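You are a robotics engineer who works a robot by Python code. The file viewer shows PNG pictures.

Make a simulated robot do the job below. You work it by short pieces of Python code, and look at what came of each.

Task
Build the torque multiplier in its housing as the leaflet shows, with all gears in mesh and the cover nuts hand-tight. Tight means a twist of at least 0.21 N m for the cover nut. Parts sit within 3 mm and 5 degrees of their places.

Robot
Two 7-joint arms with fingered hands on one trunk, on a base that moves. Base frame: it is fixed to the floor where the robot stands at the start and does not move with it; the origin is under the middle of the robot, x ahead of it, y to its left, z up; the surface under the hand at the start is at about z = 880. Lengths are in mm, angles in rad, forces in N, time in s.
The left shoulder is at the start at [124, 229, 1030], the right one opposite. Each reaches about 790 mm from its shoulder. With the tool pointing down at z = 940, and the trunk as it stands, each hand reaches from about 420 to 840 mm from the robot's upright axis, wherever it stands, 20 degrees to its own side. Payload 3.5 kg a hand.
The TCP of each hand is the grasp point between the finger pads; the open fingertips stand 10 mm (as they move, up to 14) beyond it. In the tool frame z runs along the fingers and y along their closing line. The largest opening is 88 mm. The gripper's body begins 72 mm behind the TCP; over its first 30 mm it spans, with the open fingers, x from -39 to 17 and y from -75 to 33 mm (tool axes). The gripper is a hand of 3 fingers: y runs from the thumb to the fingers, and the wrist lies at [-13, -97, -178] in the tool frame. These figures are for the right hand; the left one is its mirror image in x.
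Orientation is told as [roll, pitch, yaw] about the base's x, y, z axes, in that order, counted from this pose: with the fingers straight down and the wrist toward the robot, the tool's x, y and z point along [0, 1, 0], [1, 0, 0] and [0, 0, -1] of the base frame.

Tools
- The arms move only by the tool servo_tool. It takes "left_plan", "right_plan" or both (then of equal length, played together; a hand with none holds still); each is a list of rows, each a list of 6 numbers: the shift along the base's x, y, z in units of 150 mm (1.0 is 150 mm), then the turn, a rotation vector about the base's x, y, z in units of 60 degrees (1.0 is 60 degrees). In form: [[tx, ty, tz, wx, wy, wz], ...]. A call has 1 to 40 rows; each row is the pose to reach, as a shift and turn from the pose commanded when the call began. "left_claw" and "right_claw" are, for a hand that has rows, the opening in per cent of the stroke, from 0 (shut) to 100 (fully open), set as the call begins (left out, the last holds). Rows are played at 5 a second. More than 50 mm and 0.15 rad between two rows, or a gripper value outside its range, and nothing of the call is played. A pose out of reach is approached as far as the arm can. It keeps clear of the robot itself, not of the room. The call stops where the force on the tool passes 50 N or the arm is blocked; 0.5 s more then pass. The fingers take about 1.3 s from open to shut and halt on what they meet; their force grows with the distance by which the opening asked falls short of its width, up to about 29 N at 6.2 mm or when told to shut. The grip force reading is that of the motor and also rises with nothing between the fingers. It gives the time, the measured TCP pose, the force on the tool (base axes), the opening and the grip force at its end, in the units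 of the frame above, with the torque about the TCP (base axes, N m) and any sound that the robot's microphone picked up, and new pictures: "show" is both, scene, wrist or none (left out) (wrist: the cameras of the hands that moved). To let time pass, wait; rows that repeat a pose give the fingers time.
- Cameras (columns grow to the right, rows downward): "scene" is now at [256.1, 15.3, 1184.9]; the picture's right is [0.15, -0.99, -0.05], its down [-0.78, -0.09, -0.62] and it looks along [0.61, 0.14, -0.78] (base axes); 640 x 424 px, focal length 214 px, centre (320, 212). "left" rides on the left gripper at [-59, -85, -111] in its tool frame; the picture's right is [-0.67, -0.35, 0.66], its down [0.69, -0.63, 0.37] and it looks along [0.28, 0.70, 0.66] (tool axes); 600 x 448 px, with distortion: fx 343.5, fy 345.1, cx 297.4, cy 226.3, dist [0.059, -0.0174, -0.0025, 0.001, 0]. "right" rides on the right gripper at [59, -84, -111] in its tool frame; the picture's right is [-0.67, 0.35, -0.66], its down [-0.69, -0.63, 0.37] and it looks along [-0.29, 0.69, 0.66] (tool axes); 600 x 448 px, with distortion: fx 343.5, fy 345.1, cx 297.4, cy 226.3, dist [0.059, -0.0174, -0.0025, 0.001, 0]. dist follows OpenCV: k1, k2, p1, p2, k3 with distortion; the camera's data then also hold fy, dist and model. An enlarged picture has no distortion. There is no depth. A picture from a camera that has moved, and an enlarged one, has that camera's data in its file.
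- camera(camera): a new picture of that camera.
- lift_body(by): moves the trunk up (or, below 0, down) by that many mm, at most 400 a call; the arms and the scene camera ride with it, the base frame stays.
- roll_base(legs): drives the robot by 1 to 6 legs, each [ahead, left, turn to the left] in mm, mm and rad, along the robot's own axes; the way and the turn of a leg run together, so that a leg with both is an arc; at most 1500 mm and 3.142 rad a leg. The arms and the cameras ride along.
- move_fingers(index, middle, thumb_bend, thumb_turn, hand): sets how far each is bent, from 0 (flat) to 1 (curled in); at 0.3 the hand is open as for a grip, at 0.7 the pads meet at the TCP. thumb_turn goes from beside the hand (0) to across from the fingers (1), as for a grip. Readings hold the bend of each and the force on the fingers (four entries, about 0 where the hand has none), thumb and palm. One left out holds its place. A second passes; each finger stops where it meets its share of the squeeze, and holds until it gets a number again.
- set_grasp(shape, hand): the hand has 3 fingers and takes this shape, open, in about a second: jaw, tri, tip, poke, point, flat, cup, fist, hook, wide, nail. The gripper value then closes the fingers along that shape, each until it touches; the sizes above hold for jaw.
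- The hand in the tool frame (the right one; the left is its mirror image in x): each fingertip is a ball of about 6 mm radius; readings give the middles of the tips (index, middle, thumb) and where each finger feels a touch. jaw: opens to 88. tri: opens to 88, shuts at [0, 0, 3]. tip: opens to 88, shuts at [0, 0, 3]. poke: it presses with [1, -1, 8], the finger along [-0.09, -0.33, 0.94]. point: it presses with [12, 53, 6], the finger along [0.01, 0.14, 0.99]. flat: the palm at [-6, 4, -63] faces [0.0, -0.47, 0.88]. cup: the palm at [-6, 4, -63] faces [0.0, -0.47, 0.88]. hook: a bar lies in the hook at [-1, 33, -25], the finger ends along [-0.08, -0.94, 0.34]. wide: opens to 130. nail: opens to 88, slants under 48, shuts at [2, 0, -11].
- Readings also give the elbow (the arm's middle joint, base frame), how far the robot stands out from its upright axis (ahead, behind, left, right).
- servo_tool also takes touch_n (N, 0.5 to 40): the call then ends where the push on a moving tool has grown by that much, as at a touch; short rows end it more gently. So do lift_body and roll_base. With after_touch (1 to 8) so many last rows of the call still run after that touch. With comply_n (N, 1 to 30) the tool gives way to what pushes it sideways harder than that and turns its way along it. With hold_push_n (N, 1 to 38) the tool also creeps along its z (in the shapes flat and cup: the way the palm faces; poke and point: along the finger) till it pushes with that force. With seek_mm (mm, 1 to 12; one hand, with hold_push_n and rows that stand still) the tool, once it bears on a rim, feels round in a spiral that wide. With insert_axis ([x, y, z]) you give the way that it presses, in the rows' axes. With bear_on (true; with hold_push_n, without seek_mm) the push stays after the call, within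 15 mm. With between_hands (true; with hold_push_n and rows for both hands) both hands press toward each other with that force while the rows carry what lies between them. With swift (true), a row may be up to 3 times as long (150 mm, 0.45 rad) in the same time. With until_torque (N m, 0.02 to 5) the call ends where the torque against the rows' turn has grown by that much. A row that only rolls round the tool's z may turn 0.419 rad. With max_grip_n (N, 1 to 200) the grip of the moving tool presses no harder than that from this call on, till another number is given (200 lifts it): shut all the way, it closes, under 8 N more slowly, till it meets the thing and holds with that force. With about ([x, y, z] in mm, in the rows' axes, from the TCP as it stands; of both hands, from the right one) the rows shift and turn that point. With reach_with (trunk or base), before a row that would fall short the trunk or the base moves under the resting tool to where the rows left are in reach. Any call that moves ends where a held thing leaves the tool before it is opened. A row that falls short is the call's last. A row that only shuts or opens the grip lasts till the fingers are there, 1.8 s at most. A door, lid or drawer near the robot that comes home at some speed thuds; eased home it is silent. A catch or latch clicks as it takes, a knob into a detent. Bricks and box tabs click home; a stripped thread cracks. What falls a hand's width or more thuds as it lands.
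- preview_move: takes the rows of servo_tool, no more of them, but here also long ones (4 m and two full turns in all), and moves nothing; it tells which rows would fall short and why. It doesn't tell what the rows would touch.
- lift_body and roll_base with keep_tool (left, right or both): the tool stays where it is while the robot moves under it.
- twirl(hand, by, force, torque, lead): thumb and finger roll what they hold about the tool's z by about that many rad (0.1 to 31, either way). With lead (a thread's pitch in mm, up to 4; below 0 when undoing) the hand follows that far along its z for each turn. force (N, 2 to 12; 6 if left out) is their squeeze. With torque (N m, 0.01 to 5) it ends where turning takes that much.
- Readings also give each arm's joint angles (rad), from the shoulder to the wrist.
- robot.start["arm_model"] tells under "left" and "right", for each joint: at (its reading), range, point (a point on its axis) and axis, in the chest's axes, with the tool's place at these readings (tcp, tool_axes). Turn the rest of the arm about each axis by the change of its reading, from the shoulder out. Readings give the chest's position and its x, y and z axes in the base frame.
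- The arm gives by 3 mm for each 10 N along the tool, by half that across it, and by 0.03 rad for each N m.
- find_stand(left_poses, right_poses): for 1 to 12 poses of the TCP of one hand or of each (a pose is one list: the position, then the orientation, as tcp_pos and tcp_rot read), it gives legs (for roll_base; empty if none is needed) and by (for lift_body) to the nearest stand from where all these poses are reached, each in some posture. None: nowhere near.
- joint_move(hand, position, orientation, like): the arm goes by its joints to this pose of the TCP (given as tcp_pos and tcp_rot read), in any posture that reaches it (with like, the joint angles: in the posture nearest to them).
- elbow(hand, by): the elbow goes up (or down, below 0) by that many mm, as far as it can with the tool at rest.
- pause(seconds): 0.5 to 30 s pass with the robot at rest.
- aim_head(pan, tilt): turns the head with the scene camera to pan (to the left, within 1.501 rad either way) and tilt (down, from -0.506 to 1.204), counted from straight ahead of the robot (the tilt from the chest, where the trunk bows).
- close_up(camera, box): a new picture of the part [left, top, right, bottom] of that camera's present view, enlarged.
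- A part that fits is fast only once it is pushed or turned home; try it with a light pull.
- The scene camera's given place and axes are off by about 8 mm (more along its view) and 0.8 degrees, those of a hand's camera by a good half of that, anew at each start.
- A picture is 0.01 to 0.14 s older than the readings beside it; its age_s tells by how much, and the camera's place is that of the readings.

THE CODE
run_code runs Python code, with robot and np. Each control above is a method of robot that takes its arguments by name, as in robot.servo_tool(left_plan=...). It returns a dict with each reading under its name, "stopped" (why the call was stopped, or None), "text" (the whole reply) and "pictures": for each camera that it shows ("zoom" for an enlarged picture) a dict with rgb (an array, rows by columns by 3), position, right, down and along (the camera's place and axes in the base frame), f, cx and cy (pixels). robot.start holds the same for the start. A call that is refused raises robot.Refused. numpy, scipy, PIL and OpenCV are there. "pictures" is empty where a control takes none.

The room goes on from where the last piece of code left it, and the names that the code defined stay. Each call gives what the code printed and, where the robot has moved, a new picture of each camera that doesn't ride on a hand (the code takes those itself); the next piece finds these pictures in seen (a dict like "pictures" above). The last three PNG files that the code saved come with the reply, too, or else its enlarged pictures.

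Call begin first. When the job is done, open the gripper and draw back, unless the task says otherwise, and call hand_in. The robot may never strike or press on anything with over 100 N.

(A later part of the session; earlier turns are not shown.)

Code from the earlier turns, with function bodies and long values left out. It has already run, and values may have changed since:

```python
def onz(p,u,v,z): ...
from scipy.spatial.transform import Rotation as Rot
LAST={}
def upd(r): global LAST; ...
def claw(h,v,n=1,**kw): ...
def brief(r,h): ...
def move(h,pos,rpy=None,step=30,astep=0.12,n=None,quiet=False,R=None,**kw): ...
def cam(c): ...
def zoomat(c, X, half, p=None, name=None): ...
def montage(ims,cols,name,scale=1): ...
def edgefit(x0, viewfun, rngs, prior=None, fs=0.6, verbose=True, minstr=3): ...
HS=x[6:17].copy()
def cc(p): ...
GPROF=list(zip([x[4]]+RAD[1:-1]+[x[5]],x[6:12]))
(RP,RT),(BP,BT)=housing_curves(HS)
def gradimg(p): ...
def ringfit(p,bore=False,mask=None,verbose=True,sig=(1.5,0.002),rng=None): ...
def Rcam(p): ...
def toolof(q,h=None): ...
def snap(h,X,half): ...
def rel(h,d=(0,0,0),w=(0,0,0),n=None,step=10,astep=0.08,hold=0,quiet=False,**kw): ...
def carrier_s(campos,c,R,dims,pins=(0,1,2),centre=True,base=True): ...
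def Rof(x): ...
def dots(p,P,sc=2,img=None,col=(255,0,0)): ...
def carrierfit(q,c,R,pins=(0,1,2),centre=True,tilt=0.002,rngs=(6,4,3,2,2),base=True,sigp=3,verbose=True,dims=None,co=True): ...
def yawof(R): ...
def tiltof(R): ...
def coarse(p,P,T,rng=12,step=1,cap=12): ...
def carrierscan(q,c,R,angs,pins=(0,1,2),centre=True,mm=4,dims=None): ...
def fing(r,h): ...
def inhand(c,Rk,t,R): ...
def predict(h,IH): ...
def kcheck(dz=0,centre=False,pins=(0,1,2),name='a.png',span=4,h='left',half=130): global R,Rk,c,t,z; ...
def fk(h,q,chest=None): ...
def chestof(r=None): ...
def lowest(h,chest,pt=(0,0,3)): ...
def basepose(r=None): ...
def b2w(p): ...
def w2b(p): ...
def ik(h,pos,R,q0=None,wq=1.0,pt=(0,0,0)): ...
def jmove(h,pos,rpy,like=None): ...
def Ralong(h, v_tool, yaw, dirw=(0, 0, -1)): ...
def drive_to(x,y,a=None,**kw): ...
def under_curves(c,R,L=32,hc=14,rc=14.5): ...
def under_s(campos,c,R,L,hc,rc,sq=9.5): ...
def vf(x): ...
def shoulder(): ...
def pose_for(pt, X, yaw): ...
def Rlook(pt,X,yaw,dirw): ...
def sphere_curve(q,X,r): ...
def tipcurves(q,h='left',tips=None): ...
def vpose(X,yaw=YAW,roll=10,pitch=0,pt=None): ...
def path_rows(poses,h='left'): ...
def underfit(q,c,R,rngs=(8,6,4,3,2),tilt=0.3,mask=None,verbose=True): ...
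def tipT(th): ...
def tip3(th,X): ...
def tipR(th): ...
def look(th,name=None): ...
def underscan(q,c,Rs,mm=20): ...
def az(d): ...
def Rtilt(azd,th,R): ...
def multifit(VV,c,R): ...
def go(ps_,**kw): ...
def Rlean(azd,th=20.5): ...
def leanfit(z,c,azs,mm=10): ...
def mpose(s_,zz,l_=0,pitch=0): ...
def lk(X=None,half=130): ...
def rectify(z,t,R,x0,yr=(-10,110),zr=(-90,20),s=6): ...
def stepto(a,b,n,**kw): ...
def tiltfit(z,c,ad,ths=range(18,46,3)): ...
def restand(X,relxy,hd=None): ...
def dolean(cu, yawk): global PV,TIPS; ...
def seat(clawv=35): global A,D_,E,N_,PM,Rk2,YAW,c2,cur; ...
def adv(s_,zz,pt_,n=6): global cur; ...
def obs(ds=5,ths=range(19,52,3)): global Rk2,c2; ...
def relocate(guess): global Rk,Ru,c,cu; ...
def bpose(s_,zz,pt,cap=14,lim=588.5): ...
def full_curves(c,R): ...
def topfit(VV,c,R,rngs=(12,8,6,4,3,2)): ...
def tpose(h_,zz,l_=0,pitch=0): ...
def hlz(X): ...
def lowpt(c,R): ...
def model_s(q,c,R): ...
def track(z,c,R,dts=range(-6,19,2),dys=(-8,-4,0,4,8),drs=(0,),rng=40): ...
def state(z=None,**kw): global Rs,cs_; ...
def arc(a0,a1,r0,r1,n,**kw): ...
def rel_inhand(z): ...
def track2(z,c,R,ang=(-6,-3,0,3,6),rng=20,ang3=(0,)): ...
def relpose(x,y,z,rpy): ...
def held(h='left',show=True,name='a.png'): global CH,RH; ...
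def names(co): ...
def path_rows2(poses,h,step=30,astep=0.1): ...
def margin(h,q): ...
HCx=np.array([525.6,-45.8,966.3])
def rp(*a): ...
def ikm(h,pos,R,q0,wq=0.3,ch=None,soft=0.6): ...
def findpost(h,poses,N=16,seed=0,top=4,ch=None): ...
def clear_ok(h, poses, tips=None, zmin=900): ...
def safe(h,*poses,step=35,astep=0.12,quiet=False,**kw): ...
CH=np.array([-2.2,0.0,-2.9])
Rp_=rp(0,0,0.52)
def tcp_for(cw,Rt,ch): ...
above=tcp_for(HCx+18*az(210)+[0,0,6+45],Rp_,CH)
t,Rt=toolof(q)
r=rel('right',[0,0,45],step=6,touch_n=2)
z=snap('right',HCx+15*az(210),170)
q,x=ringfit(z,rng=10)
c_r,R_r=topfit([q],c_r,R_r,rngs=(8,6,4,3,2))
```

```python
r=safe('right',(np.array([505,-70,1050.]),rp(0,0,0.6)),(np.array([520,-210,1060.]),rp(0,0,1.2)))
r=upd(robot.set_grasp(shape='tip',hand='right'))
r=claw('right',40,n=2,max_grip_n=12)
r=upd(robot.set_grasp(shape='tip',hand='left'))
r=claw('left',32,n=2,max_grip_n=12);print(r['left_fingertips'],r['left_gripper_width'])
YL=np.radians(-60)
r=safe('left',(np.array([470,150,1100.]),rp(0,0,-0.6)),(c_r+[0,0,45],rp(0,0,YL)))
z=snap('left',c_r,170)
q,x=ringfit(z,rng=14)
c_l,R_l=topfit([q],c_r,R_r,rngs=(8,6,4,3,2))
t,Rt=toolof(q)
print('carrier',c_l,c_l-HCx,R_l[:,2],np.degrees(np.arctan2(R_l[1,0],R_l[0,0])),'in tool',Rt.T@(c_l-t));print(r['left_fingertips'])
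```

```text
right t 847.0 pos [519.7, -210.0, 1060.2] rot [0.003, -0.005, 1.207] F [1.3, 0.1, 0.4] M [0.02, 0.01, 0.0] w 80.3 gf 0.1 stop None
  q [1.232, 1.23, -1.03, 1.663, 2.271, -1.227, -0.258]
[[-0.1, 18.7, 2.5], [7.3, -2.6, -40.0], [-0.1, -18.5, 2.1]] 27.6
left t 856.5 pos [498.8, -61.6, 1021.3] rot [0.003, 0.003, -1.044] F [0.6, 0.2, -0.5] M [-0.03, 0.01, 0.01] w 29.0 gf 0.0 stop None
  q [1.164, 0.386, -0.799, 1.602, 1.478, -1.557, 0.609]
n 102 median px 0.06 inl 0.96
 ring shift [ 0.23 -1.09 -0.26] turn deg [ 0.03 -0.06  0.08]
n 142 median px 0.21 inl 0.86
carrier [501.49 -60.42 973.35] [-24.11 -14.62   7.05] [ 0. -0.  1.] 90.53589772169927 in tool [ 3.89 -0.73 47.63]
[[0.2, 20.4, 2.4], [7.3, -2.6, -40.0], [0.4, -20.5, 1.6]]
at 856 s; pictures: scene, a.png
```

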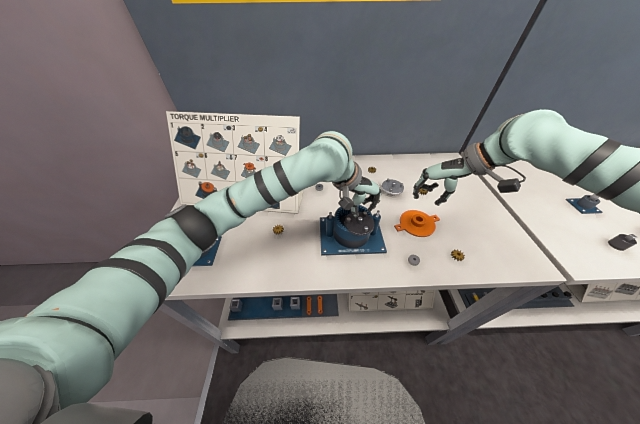

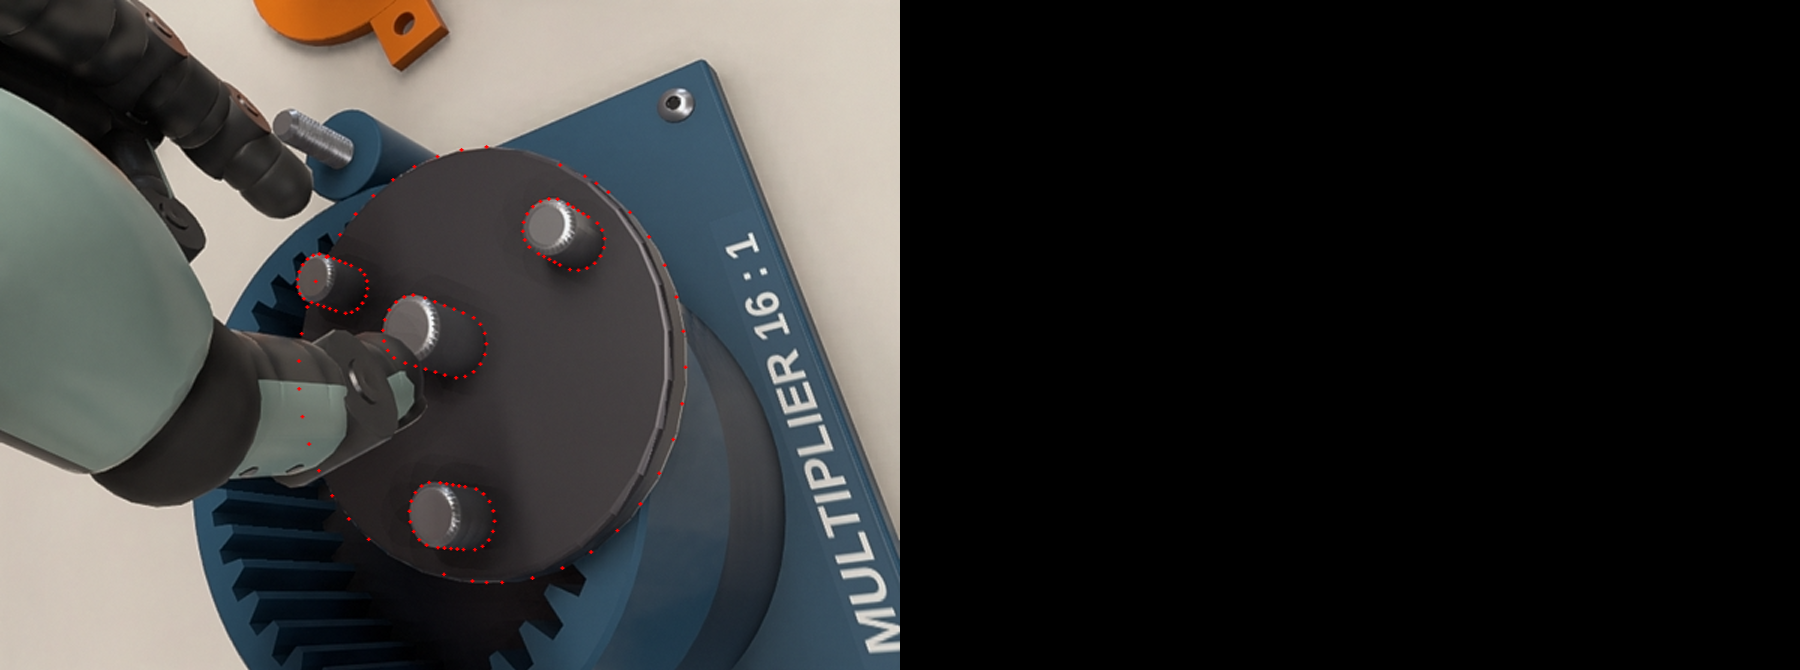

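```python
def look_pin(h,c,R,half=150,ring=True):
    z=snap(h,c,half)
    q=ringfit(z,rng=12,verbose=False)[0] if ring else z
    t,Rt=toolof(q)
    return q,t,Rt
d=Rt.T@(c_l-t)-np.array([0,0,11.5])
r=rel('left',Rt@d,step=5,touch_n=2.5,hold=1)
for it in range(3):
    q,t,Rt=look_pin('left',c_l,R_l)
    d=Rt.T@(c_l-t)-np.array([0,0,11.5]);print('err',d)
    if np.linalg.norm(d[:2])<0.5 and abs(d[2])<1: break
    r=rel('left',Rt@d,n=2,hold=1)
c2_,R2_=topfit([q],c_l,R_l,rngs=(6,4,3,2));print(c2_-c_l,'pin in tool',Rt.T@(c2_-t),r['left_fingertips'])
zr=snap('right',c_l,120);montage([zr['rgb'],zr['full']['rgb']],2,'b.png')
```

```text
left t 858.9 pos [503.3, -59.8, 983.0] rot [-0.002, 0.001, -1.044] F [0.5, -0.6, 1.1] M [-0.02, 0.02, 0.0] w 29.3 gf 0.1 stop stopped in row 9 (left hand): the force on the tool changed by as much as was asked; the commanded pose now lies on the row's line, as far along as the tool got
err [-1.21 -0.19 -1.56]
left t 860.3 pos [502.4, -55.9, 986.0] rot [-0.002, 0.001, -1.044] F [-0.1, -0.7, 0.5] M [0.02, 0.01, 0.0] w 30.0 gf 0.0 stop None
err [-0.66  1.33  0.18]
left t 861.0 pos [502.7, -60.4, 985.1] rot [-0.001, 0.001, -1.048] F [0.0, -0.1, 0.3] M [-0.01, -0.01, -0.01] w 30.0 gf 0.0 stop None
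err [-0.13  0.15 -0.02]
n 128 median px 0.22 inl 0.83
[-0.1   0.03  0.16] pin in tool [-0.21  0.08 11.32] [[0.2, 20.4, 2.4], [7.3, -2.6, -40.0], [0.1, -21.4, 1.6]]
at 861 s; pictures: scene, a.png, b.png
```

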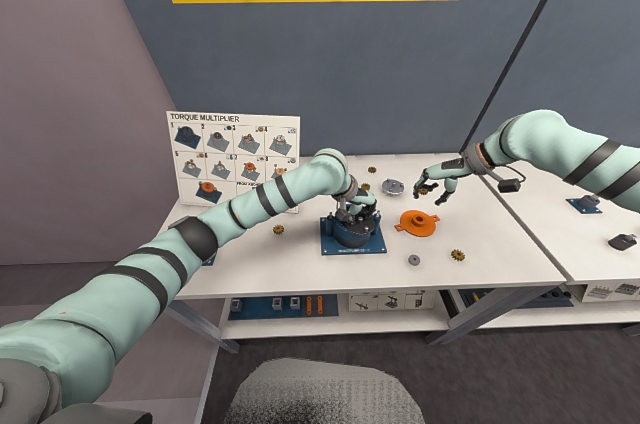

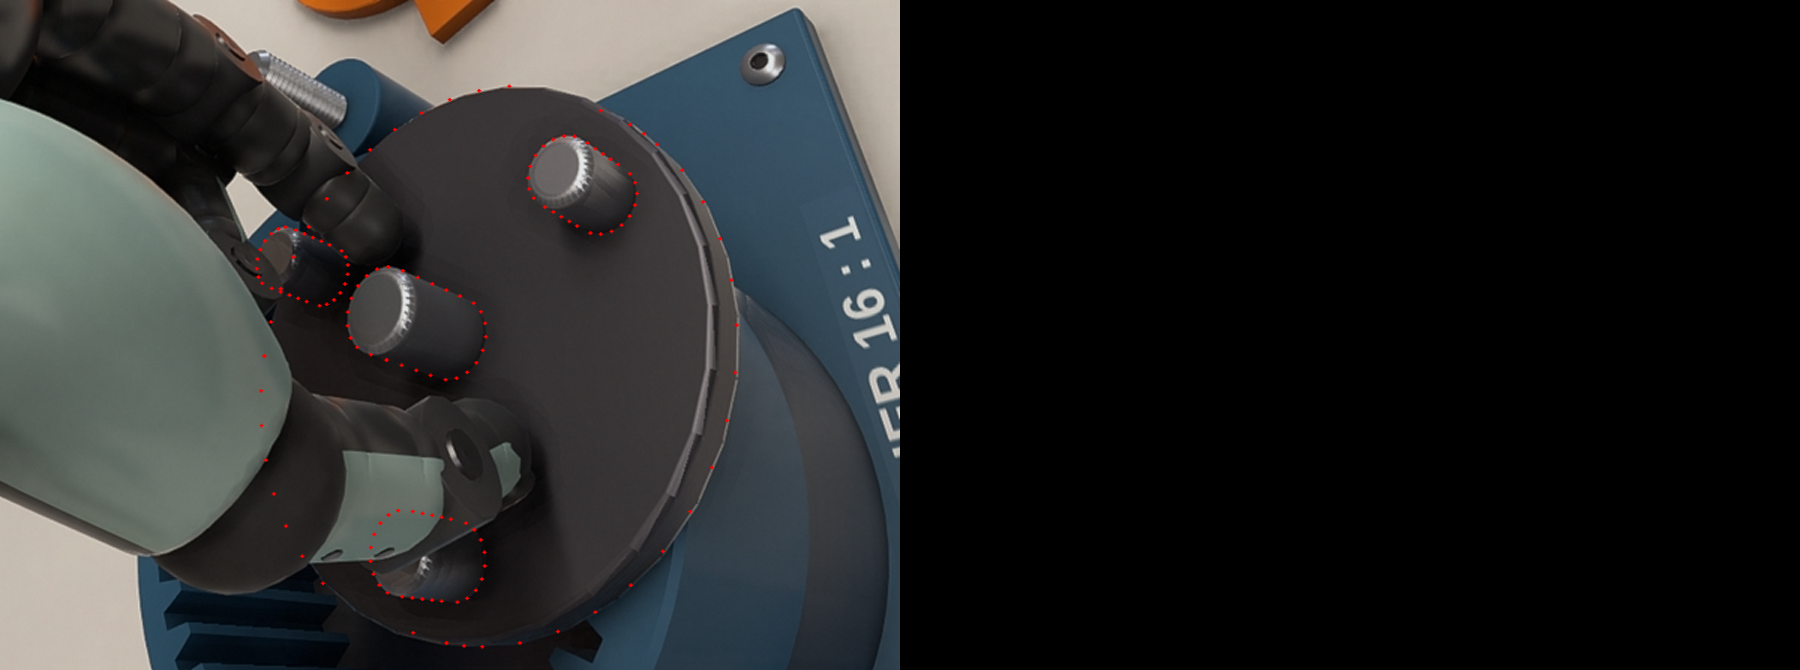

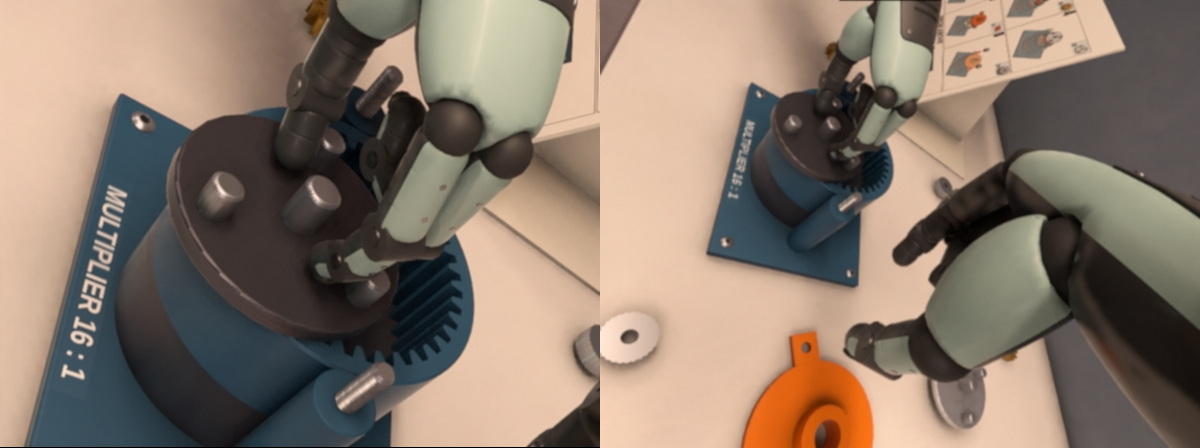

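```python
r=claw('left',0,n=2,max_grip_n=12);brief(r,'left');fing(r,'left')
sh=HCx-c_l;sh[2]=0
rows=[list(np.r_[np.array(a)/150,0,0,0]) for a in ([0,0,2],[0,0,4],sh*0.33+[0,0,4],sh*0.67+[0,0,4],sh+[0,0,4],sh+[0,0,4])]
r=upd(robot.servo_tool(left_plan=rows));brief(r,'left');fing(r,'left')
def fitcar(c,R,half=150):
    q,t,Rt=look_pin('left',c,R,half)
    c1,R1=track2(q,c,R,ang=(-3,0,3),rng=14,ang3=(-5,0,5))
    print('t',LAST['clock'],'carrier',c1-HCx,'n',R1[:,2].round(3),'pin az %.1f'%np.degrees(np.arctan2(R1[1,0],R1[0,0])),'in tool',Rt.T@(c1-t),'shaft end',c1-36*R1[:,2]-HCx)
    return c1,R1
c_l,R_l=fitcar(c_l+sh+[0,0,3],R_l)
```

```text
left t 863.1 pos [502.6, -60.2, 984.7] rot [-0.002, 0.003, -1.045] F [-0.8, 1.0, 0.2] M [-0.03, 0.0, -0.02] w 10.2 gf 5.1 stop None
  tips [[-1.5, 9.9, 3.7], [7.6, -3.3, -44.3], [1.0, -9.6, 1.3]] ff [5.2, 0.1, 0.0, 0.0, 6.1, 0.0] touch [[-0.5, 6.8, 3.1], None, [-0.5, -5.5, 1.9]]
left t 864.7 pos [527.2, -45.4, 987.9] rot [-0.002, 0.003, -1.045] F [0.0, -0.3, -4.4] M [-0.02, 0.02, 0.01] w 8.6 gf 12.2 stop None
  tips [[-1.5, 9.9, 3.7], [7.5, -2.1, -49.6], [-0.2, -9.0, 1.4]] ff [9.7, 0.0, 0.0, 0.0, 9.7, 0.0] touch [[0.3, 6.5, 2.6], None, [-0.6, -4.4, 2.6]]
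[[5.28, -3.0, 3.0, 0.0], [5.2, 3.0, 0.0, 0.0], [4.82, 3.0, -3.0, 5.0]]
n 116 median px 0.55 inl 0.72
t 864.7 carrier [ 2.08 -0.27  8.3 ] n [-0.    0.06  1.  ] pin az 89.3 in tool [ 0.71  0.7  13.02] shaft end [  2.14  -2.47 -27.63]
at 865 s; pictures: scene, a.png
```

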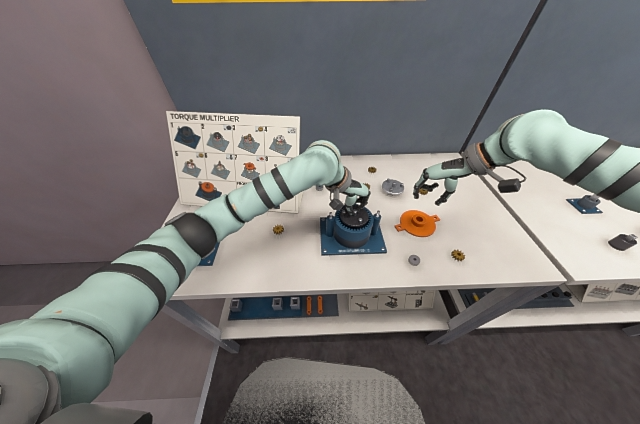

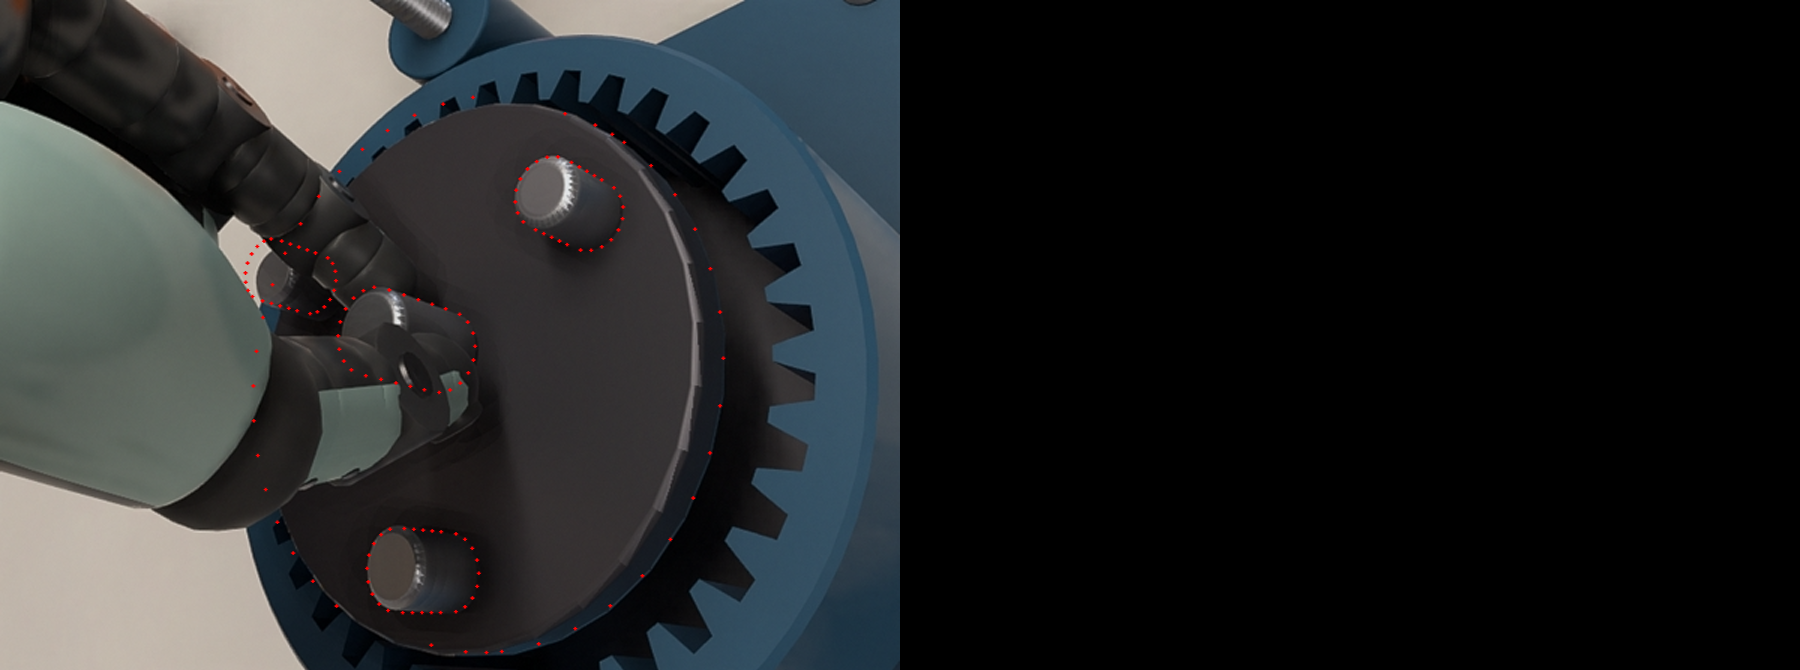

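```python
def fit2(views,c,R,starts=None,rngs=(6,4,3,2),name='a.png'):
    def RR(x,R): return Rot.from_rotvec(x[3:6]).as_matrix()@R
    best=None
    for (c0_,R0_) in (starts or [(c,R)]):
        def vf(x): return [(q,*model_s(q,x[:3],RR(x,R0_)),0) for q in views]
        x,s=edgefit(np.r_[c0_,0,0,0],vf,rngs,None,minstr=1.3,verbose=False)
        sc=sum(coarse(q,*model_s(q,x[:3],RR(x,R0_)),rng=0)[1] for q in views)
        if best is None or sc>best[0]: best=(sc,x[:3],RR(x,R0_))
    _,c,R=best
    montage([dots(q,model_s(q,c,R)[0],1.3) for q in views],2,name)
    return c,R
def fitcar2(c,R):
    ql,t,Rt=look_pin('left',c,R,150)
    qr=ringfit(snap('right',c,70),rng=20,verbose=False)[0]
    Rz=Rot.from_euler('z',np.arctan2(R[1,0],R[0,0])).as_matrix()
    starts=[]
    for a,b in ((0,0),(2,0),(-2,0),(0,2),(0,-2)):
        R1=Rot.from_rotvec(np.radians([a,b,0])).as_matrix()@Rz
        d,_=coarse(ql,*model_s(ql,c,R1),rng=14,step=2);starts.append((c+d,R1))
    c1,R1=fit2([ql,qr],c,R,starts,rngs=(8,6,4,3,2))
    print('t',LAST['clock'],'carrier',c1-HCx,'n',R1[:,2].round(3)*100,'pin az %.1f'%np.degrees(np.arctan2(R1[1,0],R1[0,0])),'in tool',Rt.T@(c1-t),'shaft end',c1-36*R1[:,2]-HCx)
    return c1,R1
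c_l,R_l=fitcar2(c_l,R_l)
```

```text
t 864.7 carrier [ 2.24 -0.15  6.93] n [ 3.7  1.5 99.9] pin az 90.2 in tool [ 0.92  0.7  14.41] shaft end [  0.91  -0.7  -29.04]
at 865 s; pictures: a.png
```

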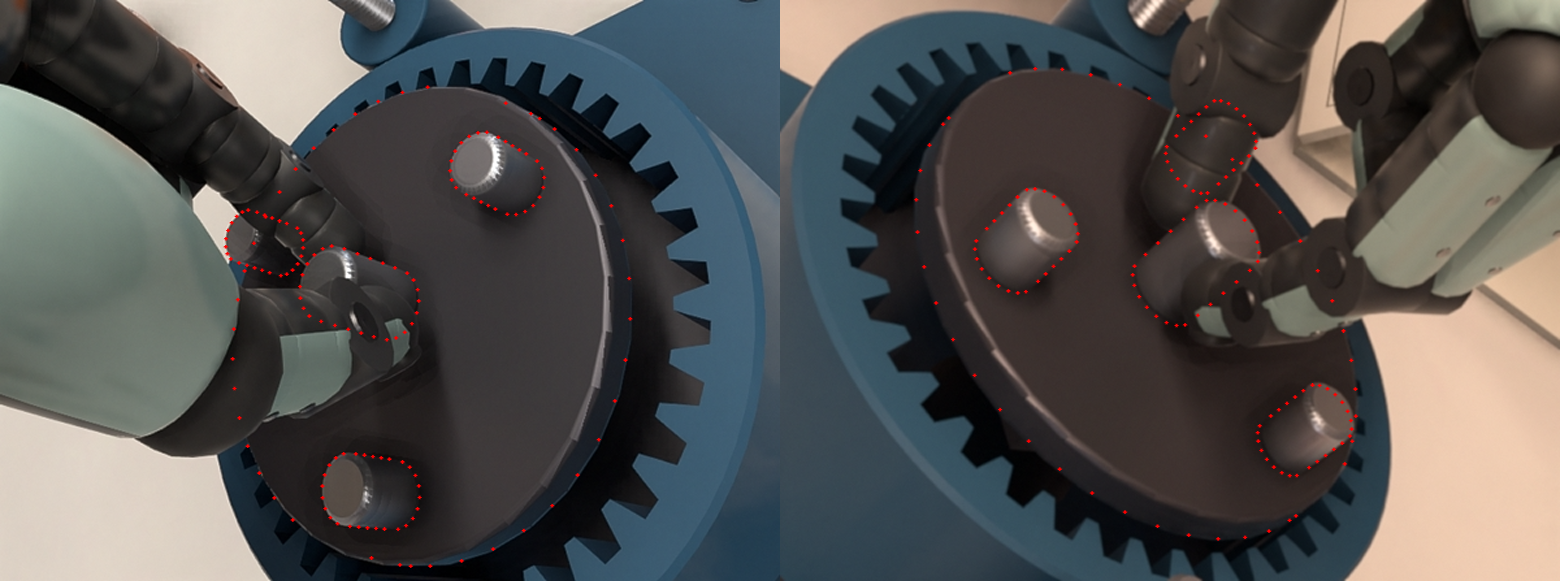

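```python
sh=np.array([-1.7,0.3,0])
rows=[list(np.r_[np.array(a)/150,0,0,0]) for a in [sh]+[sh+[0,0,-k] for k in (4,8,12,16,20,24)]]
r=upd(robot.servo_tool(left_plan=rows,touch_n=3));brief(r,'left');fing(r,'left')
t1=np.array(r['left_tcp_pos'])
c_l,R_l=fitcar2(c_l+sh+[0,0,t1[2]-987.9],R_l)
```

```text
left t 866.6 pos [524.6, -42.8, 963.9] rot [-0.003, 0.002, -1.048] F [0.3, 0.4, -3.8] M [0.01, 0.03, 0.01] w 8.6 gf 11.8 stop None
  tips [[1.2, 9.8, 2.6], [7.5, -2.1, -49.6], [-0.2, -9.0, 1.4]] ff [9.9, 0.0, 0.1, 0.1, 9.9, 0.0] touch [[0.0, 6.3, 3.3], None, [-0.5, -5.5, 2.1]]
t 866.6 carrier [ -0.69   0.82 -16.3 ] n [ 3.7  2.1 99.9] pin az 90.0 in tool [ 0.84  0.82 14.48] shaft end [ -2.03   0.05 -52.27]
at 867 s; pictures: scene, a.png
```

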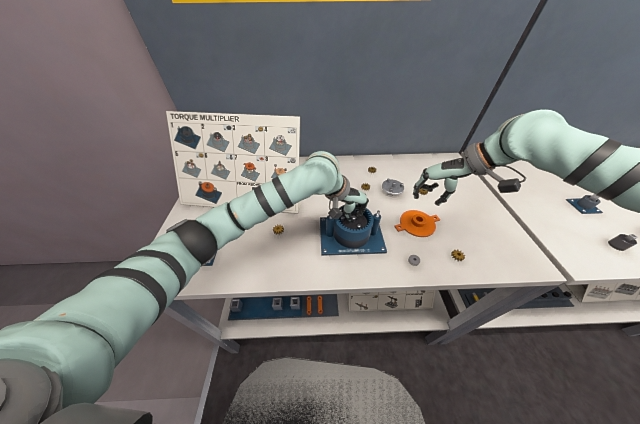

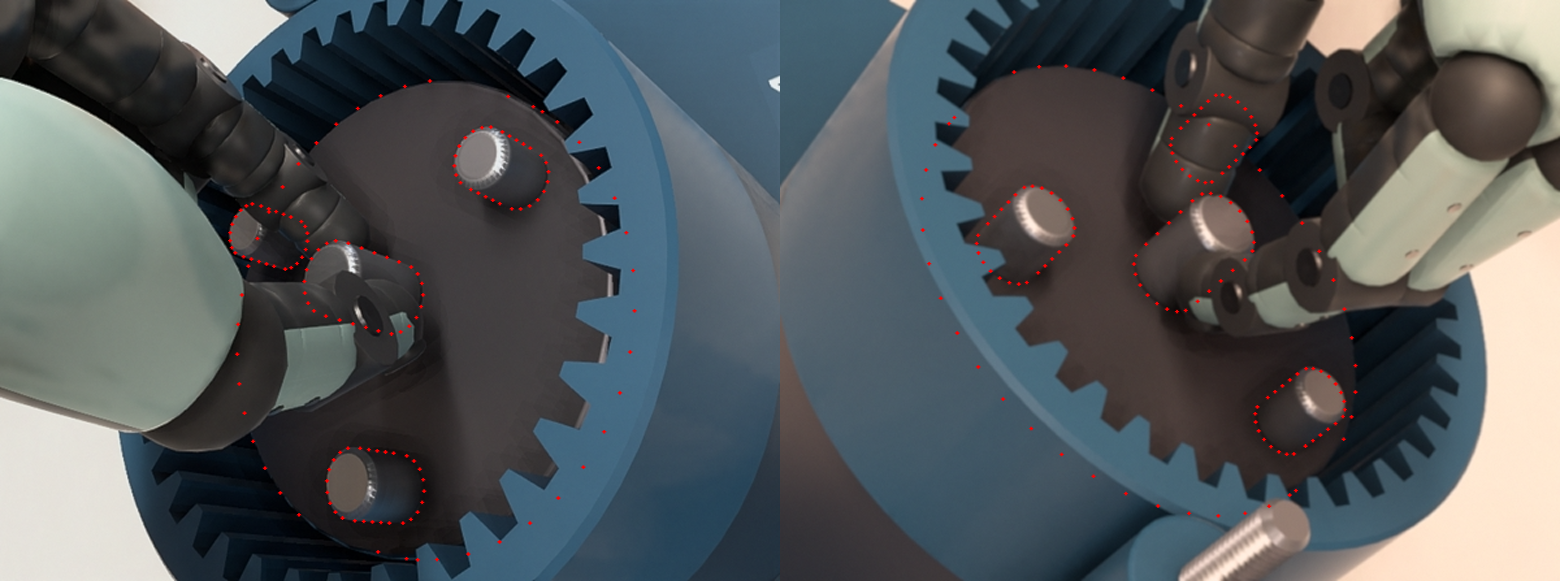

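```python
sh=np.array([1.1,-0.4,0])
rows=[list(np.r_[np.array(a)/150,0,0,0]) for a in [sh+[0,0,-k] for k in (0.5,2,4,6,8,10,12,14,16,18,20)]]
r=upd(robot.servo_tool(left_plan=rows,touch_n=5));brief(r,'left');fing(r,'left')
t2=np.array(r['left_tcp_pos'])
c_l,R_l=fitcar2(c_l+sh+[0,0,t2[2]-t1[2]],R_l)
```

```text
left t 869.6 pos [525.2, -45.1, 946.4] rot [-0.001, 0.001, -1.044] F [-0.8, 0.9, -1.8] M [0.03, 0.01, 0.01] w 9.0 gf 11.9 stop stopped in row 11 (left hand): the force on the tool changed by as much as was asked; the commanded pose now lies on the row's line, as far along as the tool got
  tips [[-1.5, 9.9, 3.0], [7.5, -2.1, -49.6], [-0.2, -9.0, 1.4]] ff [10.4, 0.0, 0.1, 0.0, 10.6, 0.0] touch [[0.0, 6.8, 2.6], None, [0.8, -5.3, 1.9]]
t 869.6 carrier [  0.42   0.1  -32.99] n [ -0.2   0.2 100. ] pin az 90.0 in tool [ 1.45  0.91 14.21] shaft end [  0.5    0.02 -68.98]
at 870 s; pictures: scene, a.png
```

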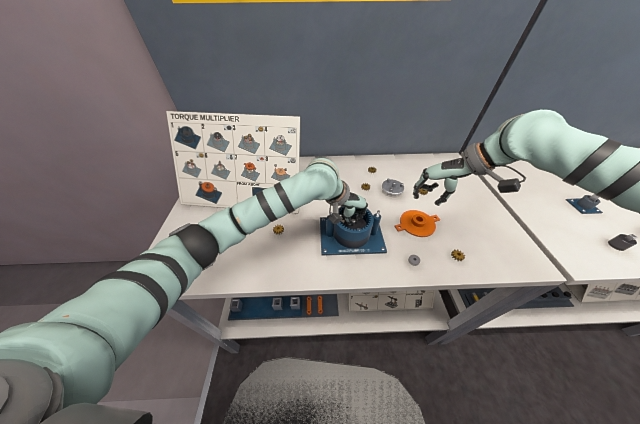

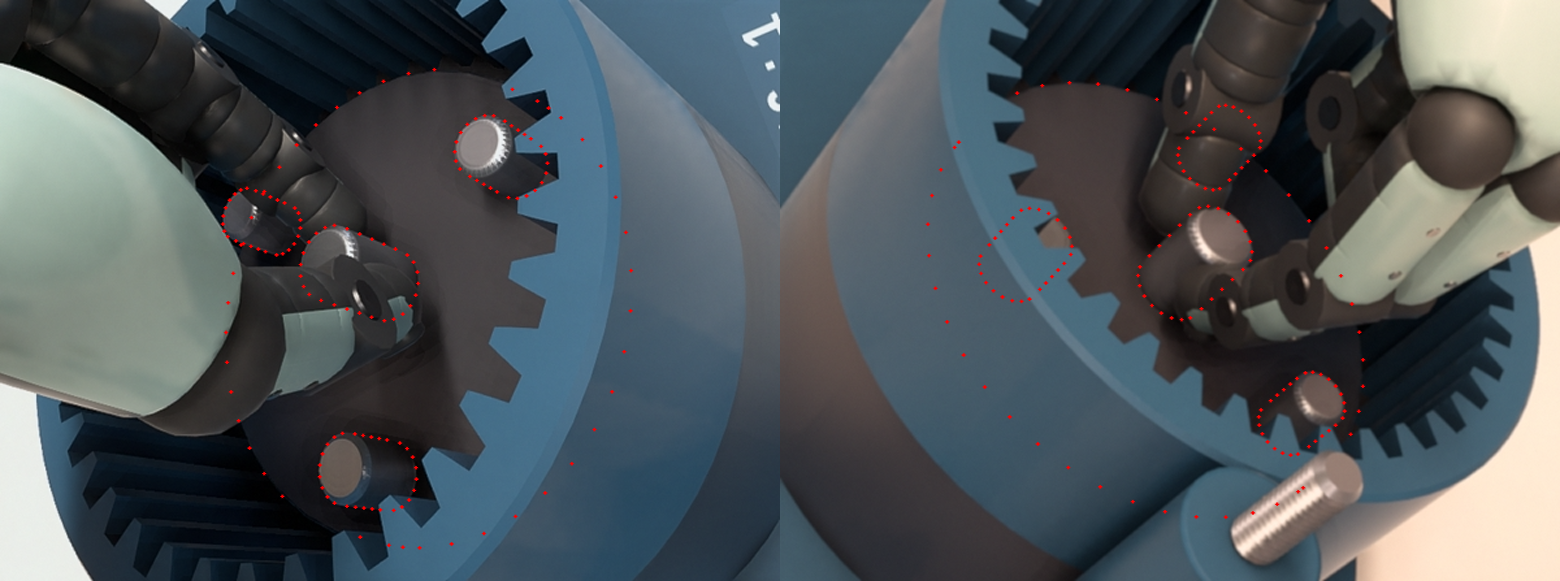

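```python
r=claw('left',22,n=3);brief(r,'left')
r=rel('left',[0,0,60],step=8,touch_n=3)
c_l,R_l=fitcar2(c_l,R_l)
C1,RC1=c_l.copy(),R_l.copy()
print(GPROF,HS)
```

```text
left t 871.5 pos [526.3, -44.1, 945.7] rot [-0.001, 0.001, -1.044] F [0.0, 0.1, -0.4] M [0.03, -0.03, -0.01] w 19.1 gf 0.0 stop None
left t 874.2 pos [524.7, -46.1, 1007.7] rot [-0.001, 0.001, -1.044] F [0.2, -0.1, 0.3] M [-0.02, 0.0, 0.03] w 19.7 gf 0.2 stop None
t 874.2 carrier [  0.31   0.09 -32.99] n [  0.2   0.3 100. ] pin az 89.9 in tool [ 0.66  0.53 72.81] shaft end [  0.23  -0.02 -68.99]
[(np.float64(11.877172584292708), np.float64(1.6899390933341485)), (13.5, np.float64(1.7773411929937193)), (14.5, np.float64(1.7289041549240416)), (15.5, np.float64(1.370874411689685)), (16.5, np.float64(0.8511627912341119)), (np.float64(17.123451149482314), np.float64(0.48463453039288595))] [525.62 -45.83 966.3    0.05  48.13   2.66  42.99   1.05  54.   926.28  15.12]
at 874 s; pictures: scene, a.png
```

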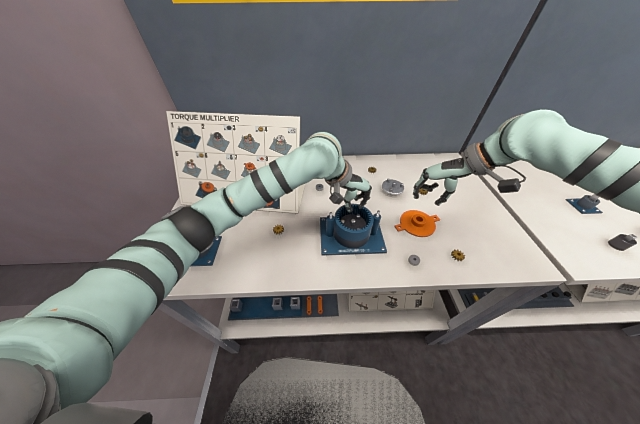

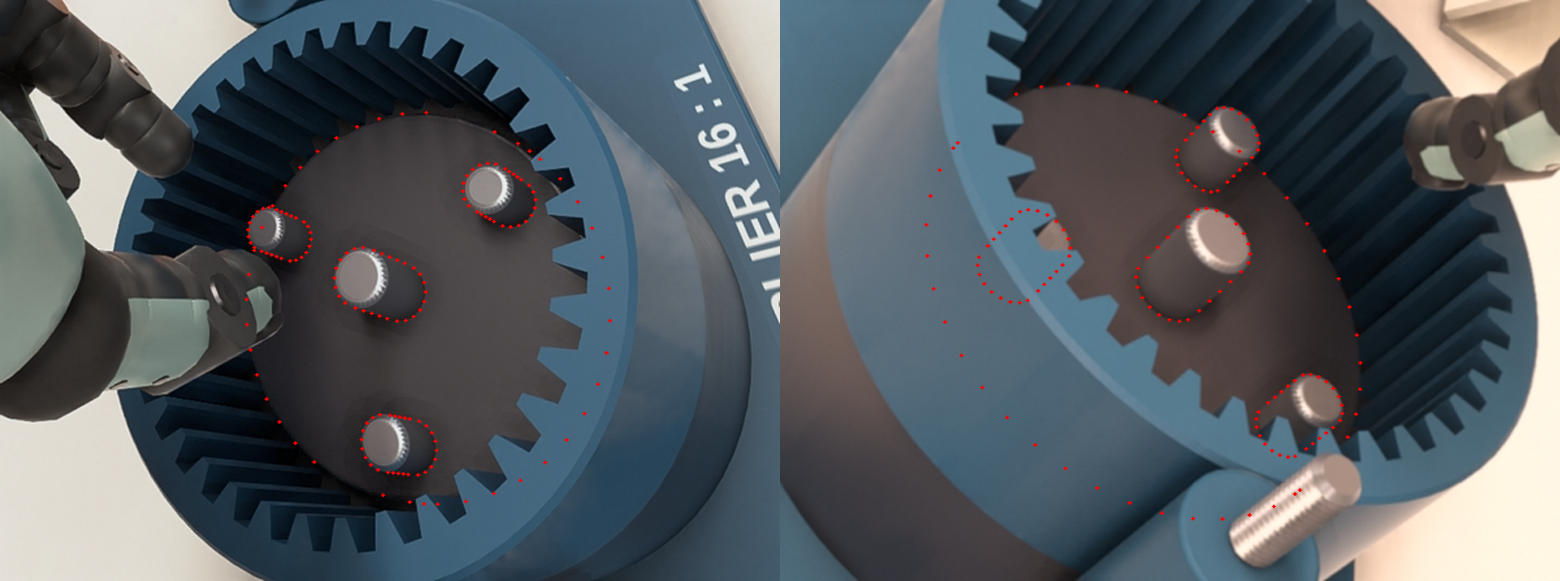

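```python
RPH=np.degrees(HS[3]);print(RPH)
def psi_of(th):
    d=((RPH+5-th)+5)%10-5
    return 3*d
PCT=np.array([0,0,2.5])
def gpose(h,ctr,out_az,zb,lean=0.6,off=5.5):
    # pinch of a planet with centre ctr (xy), one tooth pointing to out_az; ball centres at height zb
    a=np.radians(out_az)
    R=rp(-lean,0,a+np.pi/2) if h=='left' else rp(lean,0,a-np.pi/2)
    X=np.array([ctr[0],ctr[1],zb])-off*az(out_az)
    return X-R@PCT,R
TH=-150.1;pin=C1+30*az(TH);oa=TH+psi_of(TH);print(oa,pin)
r=claw('left',37,n=1);print(r['left_fingertips'])
pos,R=gpose('left',pin,oa,1005)
r=safe('left',(pos+[0,0,10],R))
pos,R=gpose('left',pin,oa,951)
r=move('left',pos,R=R,step=5,touch_n=1.5);fing(r,'left')
ql=ringfit(snap('left',pin,150),rng=12)[0];qr=snap('right',pin,75)
t,Rt=toolof(ql);print(t-pos)
montage([ql['rgb'],qr['rgb']],2,'a.png',scale=1.4)
```

```text
3.0257118369680605
-155.7228644890958 [499.91 -60.67 933.31]
[[0.0, 22.3, 2.9], [6.8, -2.9, -39.6], [0.4, -22.9, 3.3]]
left t 876.7 pos [507.5, -57.1, 1018.2] rot [-0.607, -0.006, -1.149] F [0.4, -0.1, 0.1] M [0.01, 0.02, -0.02] w 31.8 gf 0.0 stop None
  q [1.178, 0.3, -0.649, 1.077, 2.117, -1.637, 0.284]
left t 879.9 pos [506.0, -58.2, 950.4] rot [-0.597, 0.002, -1.148] F [0.4, -0.7, 0.2] M [-0.05, 0.02, 0.0] w 31.8 gf 0.0 stop None
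  tips [[0.0, 22.3, 2.9], [6.8, -2.9, -39.6], [0.4, -22.9, 3.3]] ff [0.1, 0.0, 0.0, 0.0, 0.0, 0.0] touch None
n 124 median px 0.06 inl 0.98
 ring shift [-0.    0.24  0.23] turn deg [-0.02 -0.04  0.1 ]
[-0.67  0.31 -1.33]
at 880 s; pictures: scene, a.png
```

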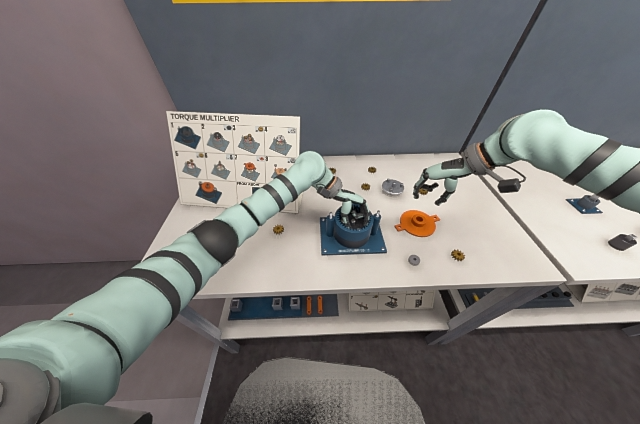

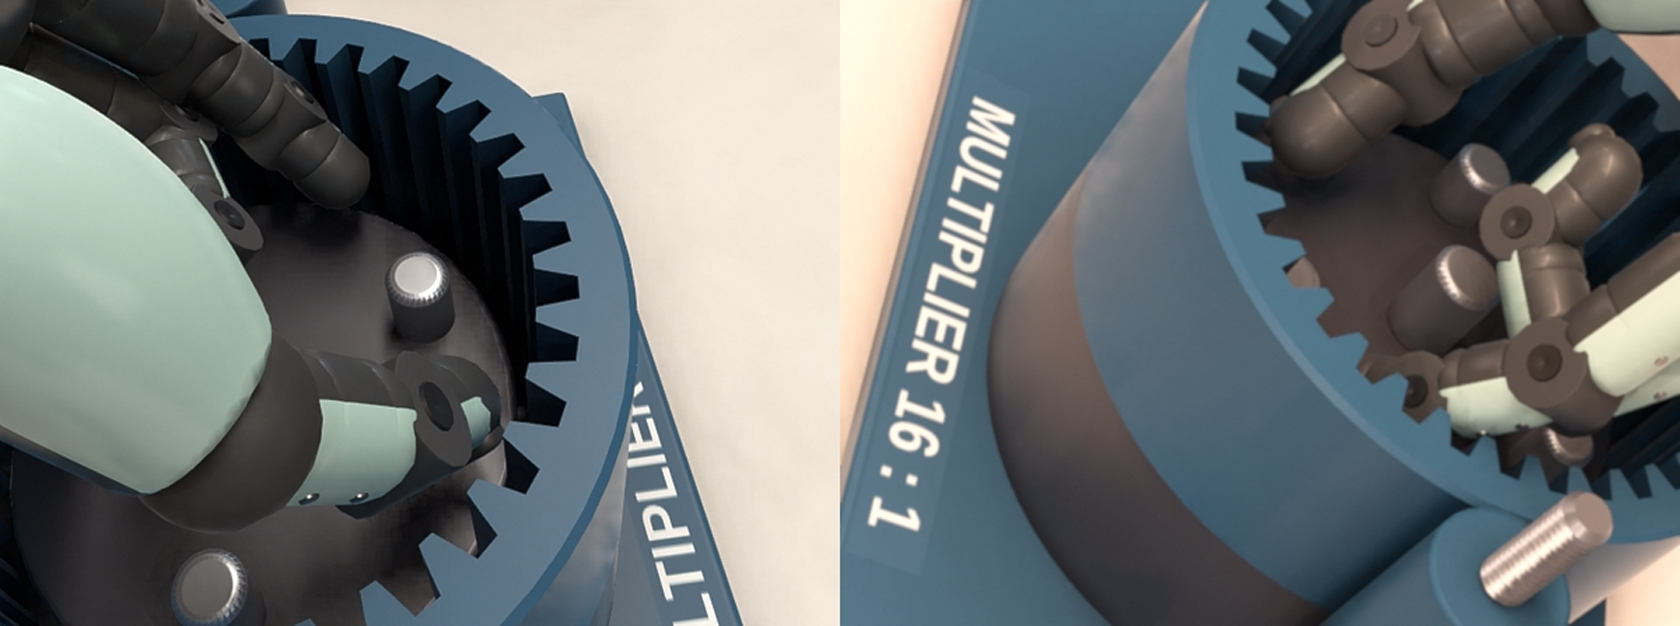

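```python
r=rel('left',[0,0,-7],n=7,touch_n=1.5);fing(r,'left')
r=claw('left',42,n=2);fing(r,'left');brief(r,'left')
r=claw('left',37,n=1)
r=rel('left',[0,0,75],step=10,touch_n=4)
G1=np.array([521.2,183.5,892.])
r=safe('left',(np.array([500,60,1030.]),rp(-0.5,0,-0.9)),gpose('left',G1,-41-120,930))
z=snap('left',G1,90);montage([z['rgb'],z['full']['rgb']],2,'a.png')
```

```text
left t 881.6 pos [506.1, -58.3, 945.2] rot [-0.597, 0.0, -1.148] F [0.6, -0.3, 1.2] M [-0.04, -0.05, -0.01] w 31.7 gf 0.0 stop None
  tips [[0.0, 22.3, 2.9], [6.8, -2.9, -39.6], [0.4, -22.9, 3.3]] ff [0.7, 0.1, 0.1, 0.0, 0.0, 0.0] touch [[-2.4, 33.4, -10.5], None, None]
  tips [[-0.2, 22.5, 3.0], [6.8, -2.9, -39.6], [-0.1, -24.9, 2.9]] ff [3.1, 0.1, 0.1, 0.1, 0.0, 0.0] touch [[-4.2, 34.6, -9.6], None, None]
left t 882.5 pos [505.9, -56.9, 944.4] rot [-0.597, 0.0, -1.146] F [-1.1, 2.9, -0.8] M [-0.05, -0.03, 0.02] w 35.4 gf 0.1 stop None
left t 886.6 pos [506.4, -56.5, 1021.4] rot [-0.597, 0.002, -1.148] F [0.7, 0.1, 0.5] M [-0.01, 0.0, -0.01] w 30.9 gf 0.1 stop None
NOT CLEAR ('housing', 5, array([ 554.,   62., 1021.])) ('housing', 5, array([ 554.,   62., 1021.]))
Traceback (most recent call last):
  File "code144", line 6, in <module>
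    r=safe('left',(np.array([500,60,1030.]),rp(-0.5,0,-0.9)),gpose('left',G1,-41-120,930))
  File "code129", line 22, in safe
    assert clear_ok(h,poses)
           ~~~~~~~~^^^^^^^^^
AssertionError
at 887 s; pictures: scene
```

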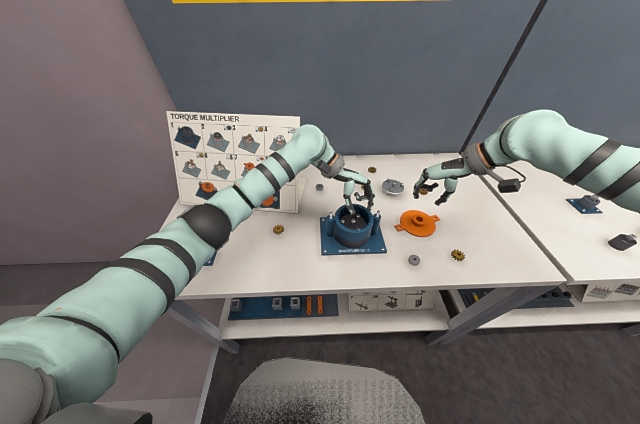

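```python
r=safe('left',(np.array([490,60,1040.]),rp(-0.5,0,-1.1)),(np.array([505,170,1020.]),rp(-0.6,0,-1.2)),gpose('left',G1,-41-120,925))
z=snap('left',G1,90);montage([z['rgb'],z['full']['rgb']],2,'a.png')
```

```text
left t 889.2 pos [527.8, 183.9, 925.7] rot [-0.603, -0.002, -1.236] F [-0.3, -0.1, -0.2] M [0.03, -0.01, 0.01] w 30.8 gf 0.2 stop None
  q [1.025, 0.574, -0.565, 0.759, 2.417, -2.018, -0.171]
at 889 s; pictures: scene, a.png
```

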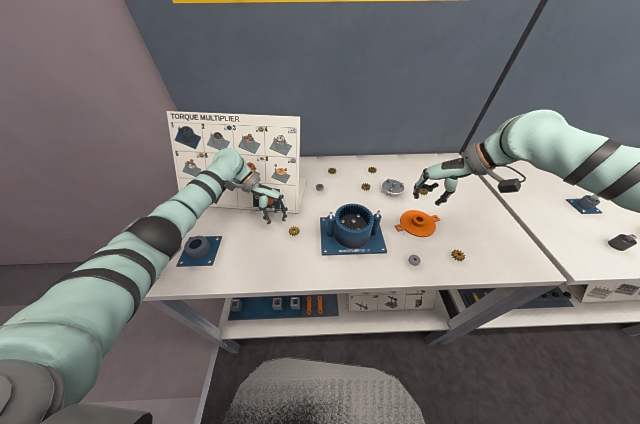

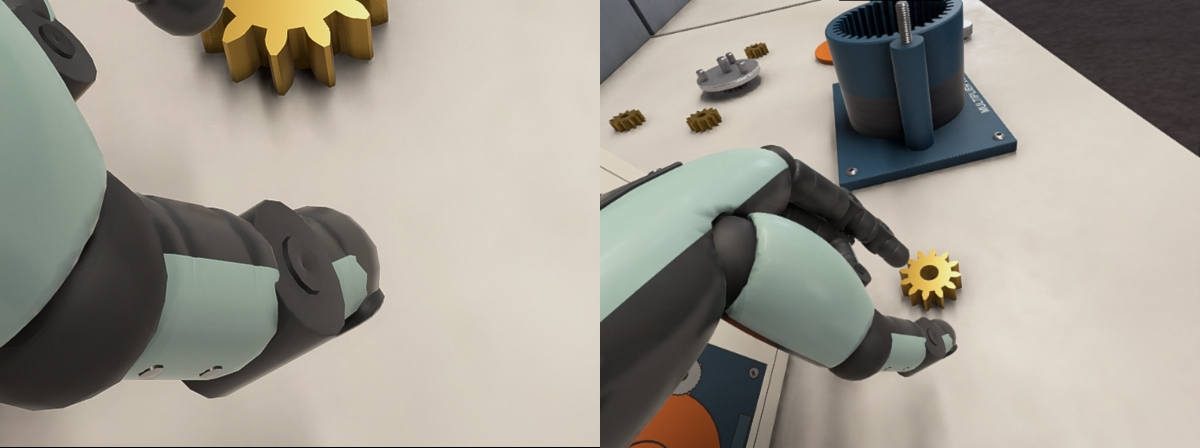

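```python
p=z['full'];X=onz(p,330,272,892);print(X)
ps=seen['scene'];print(onz(ps,294,231,886),onz(ps,279,230,886),onz(ps,353,210,966))
print(LAST['text'])
```

```text
[519.5  152.14 892.  ]
[529.45 135.72 886.  ] [528.68 183.29 886.  ] [561.34 -38.78 966.  ]
clock: 889.2
left_tcp_pos: [527.8, 183.9, 925.7]
left_tcp_rot: [-0.603, -0.002, -1.236]
left_force: [-0.3, -0.1, -0.2]
left_moment: [0.03, -0.01, 0.01]
left_gripper_width: 30.8
left_gripper_force: 0.2
left_shape: tip
left_bend: [0.55, 0.93, 0.56, 1.0]
left_finger forces: [0.0, 0.1, 0.0, 0.0, 0.1, 0.0]
left_fingertips: [[0.2, 22.2, 3.1], [7.6, -2.6, -39.7], [0.8, -23.3, 4.2]]
left_joint angles: [1.025, 0.574, -0.565, 0.759, 2.417, -2.018, -0.171]
left_elbow: [311.2, 340.4, 1094.5]
right_tcp_pos: [519.7, -211.7, 1060.3]
right_tcp_rot: [0.005, -0.005, 1.201]
right_force: [0.2, 0.3, 0.0]
right_moment: [0.03, 0.03, 0.0]
right_gripper_width: 34.2
right_gripper_force: 0.0
right_shape: tip
right_bend: [0.53, 0.93, 0.54, 1.0]
right_finger forces: [0.0, 0.0, 0.0, 0.0, 0.0, 0.0]
right_fingertips: [[-0.2, 23.7, 3.3], [-7.7, -3.1, -39.2], [-0.5, -23.7, 1.8]]
right_joint angles: [1.241, 1.237, -1.042, 1.672, 2.271, -1.218, -0.257]
right_elbow: [258.0, -469.3, 1229.9]
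left joints allow a turn about the tool's z of: [0.175, -2.793]
trunk travel left (down, up): [-292.0, 163.0]
robot x, y, heading: [5.2, -6.1, 0.006]
stands out: [655.0, 264.0, 411.0, 535.0]
chest position: [6.0, -2.2, 1216.8]
chest axes: [[0.9971, 0.0049, -0.0754], [-0.0049, 1.0, 0.0004], [0.0754, 0.0, 0.9972]]
head pan, tilt: [0.101, 0.75]
at 889 s; pictures: none, as the robot has not moved
```

```python
r=upd(robot.pause(seconds=0.5));brief(r,'left')
p=cc(dict(cam('left'),hand='left'));ps=cam('scene');pr=cc(dict(cam('right'),hand='right'))
zs=zoomat('scene',G1,50,ps)
montage([p['rgb'],zs['rgb'],pr['rgb'],z['full']['rgb']],2,'a.png')
print(p.get('age_s'),z['full'].get('age_s'),z.get('age_s'))
```

```text
left t 890.0 pos [527.5, 184.4, 925.7] rot [-0.598, 0.0, -1.236] F [-0.2, -0.3, -0.2] M [0.0, 0.0, 0.0] w 30.8 gf 0.1 stop None
0.109 0.1 0.11
at 890 s; pictures: scene, a.png
```

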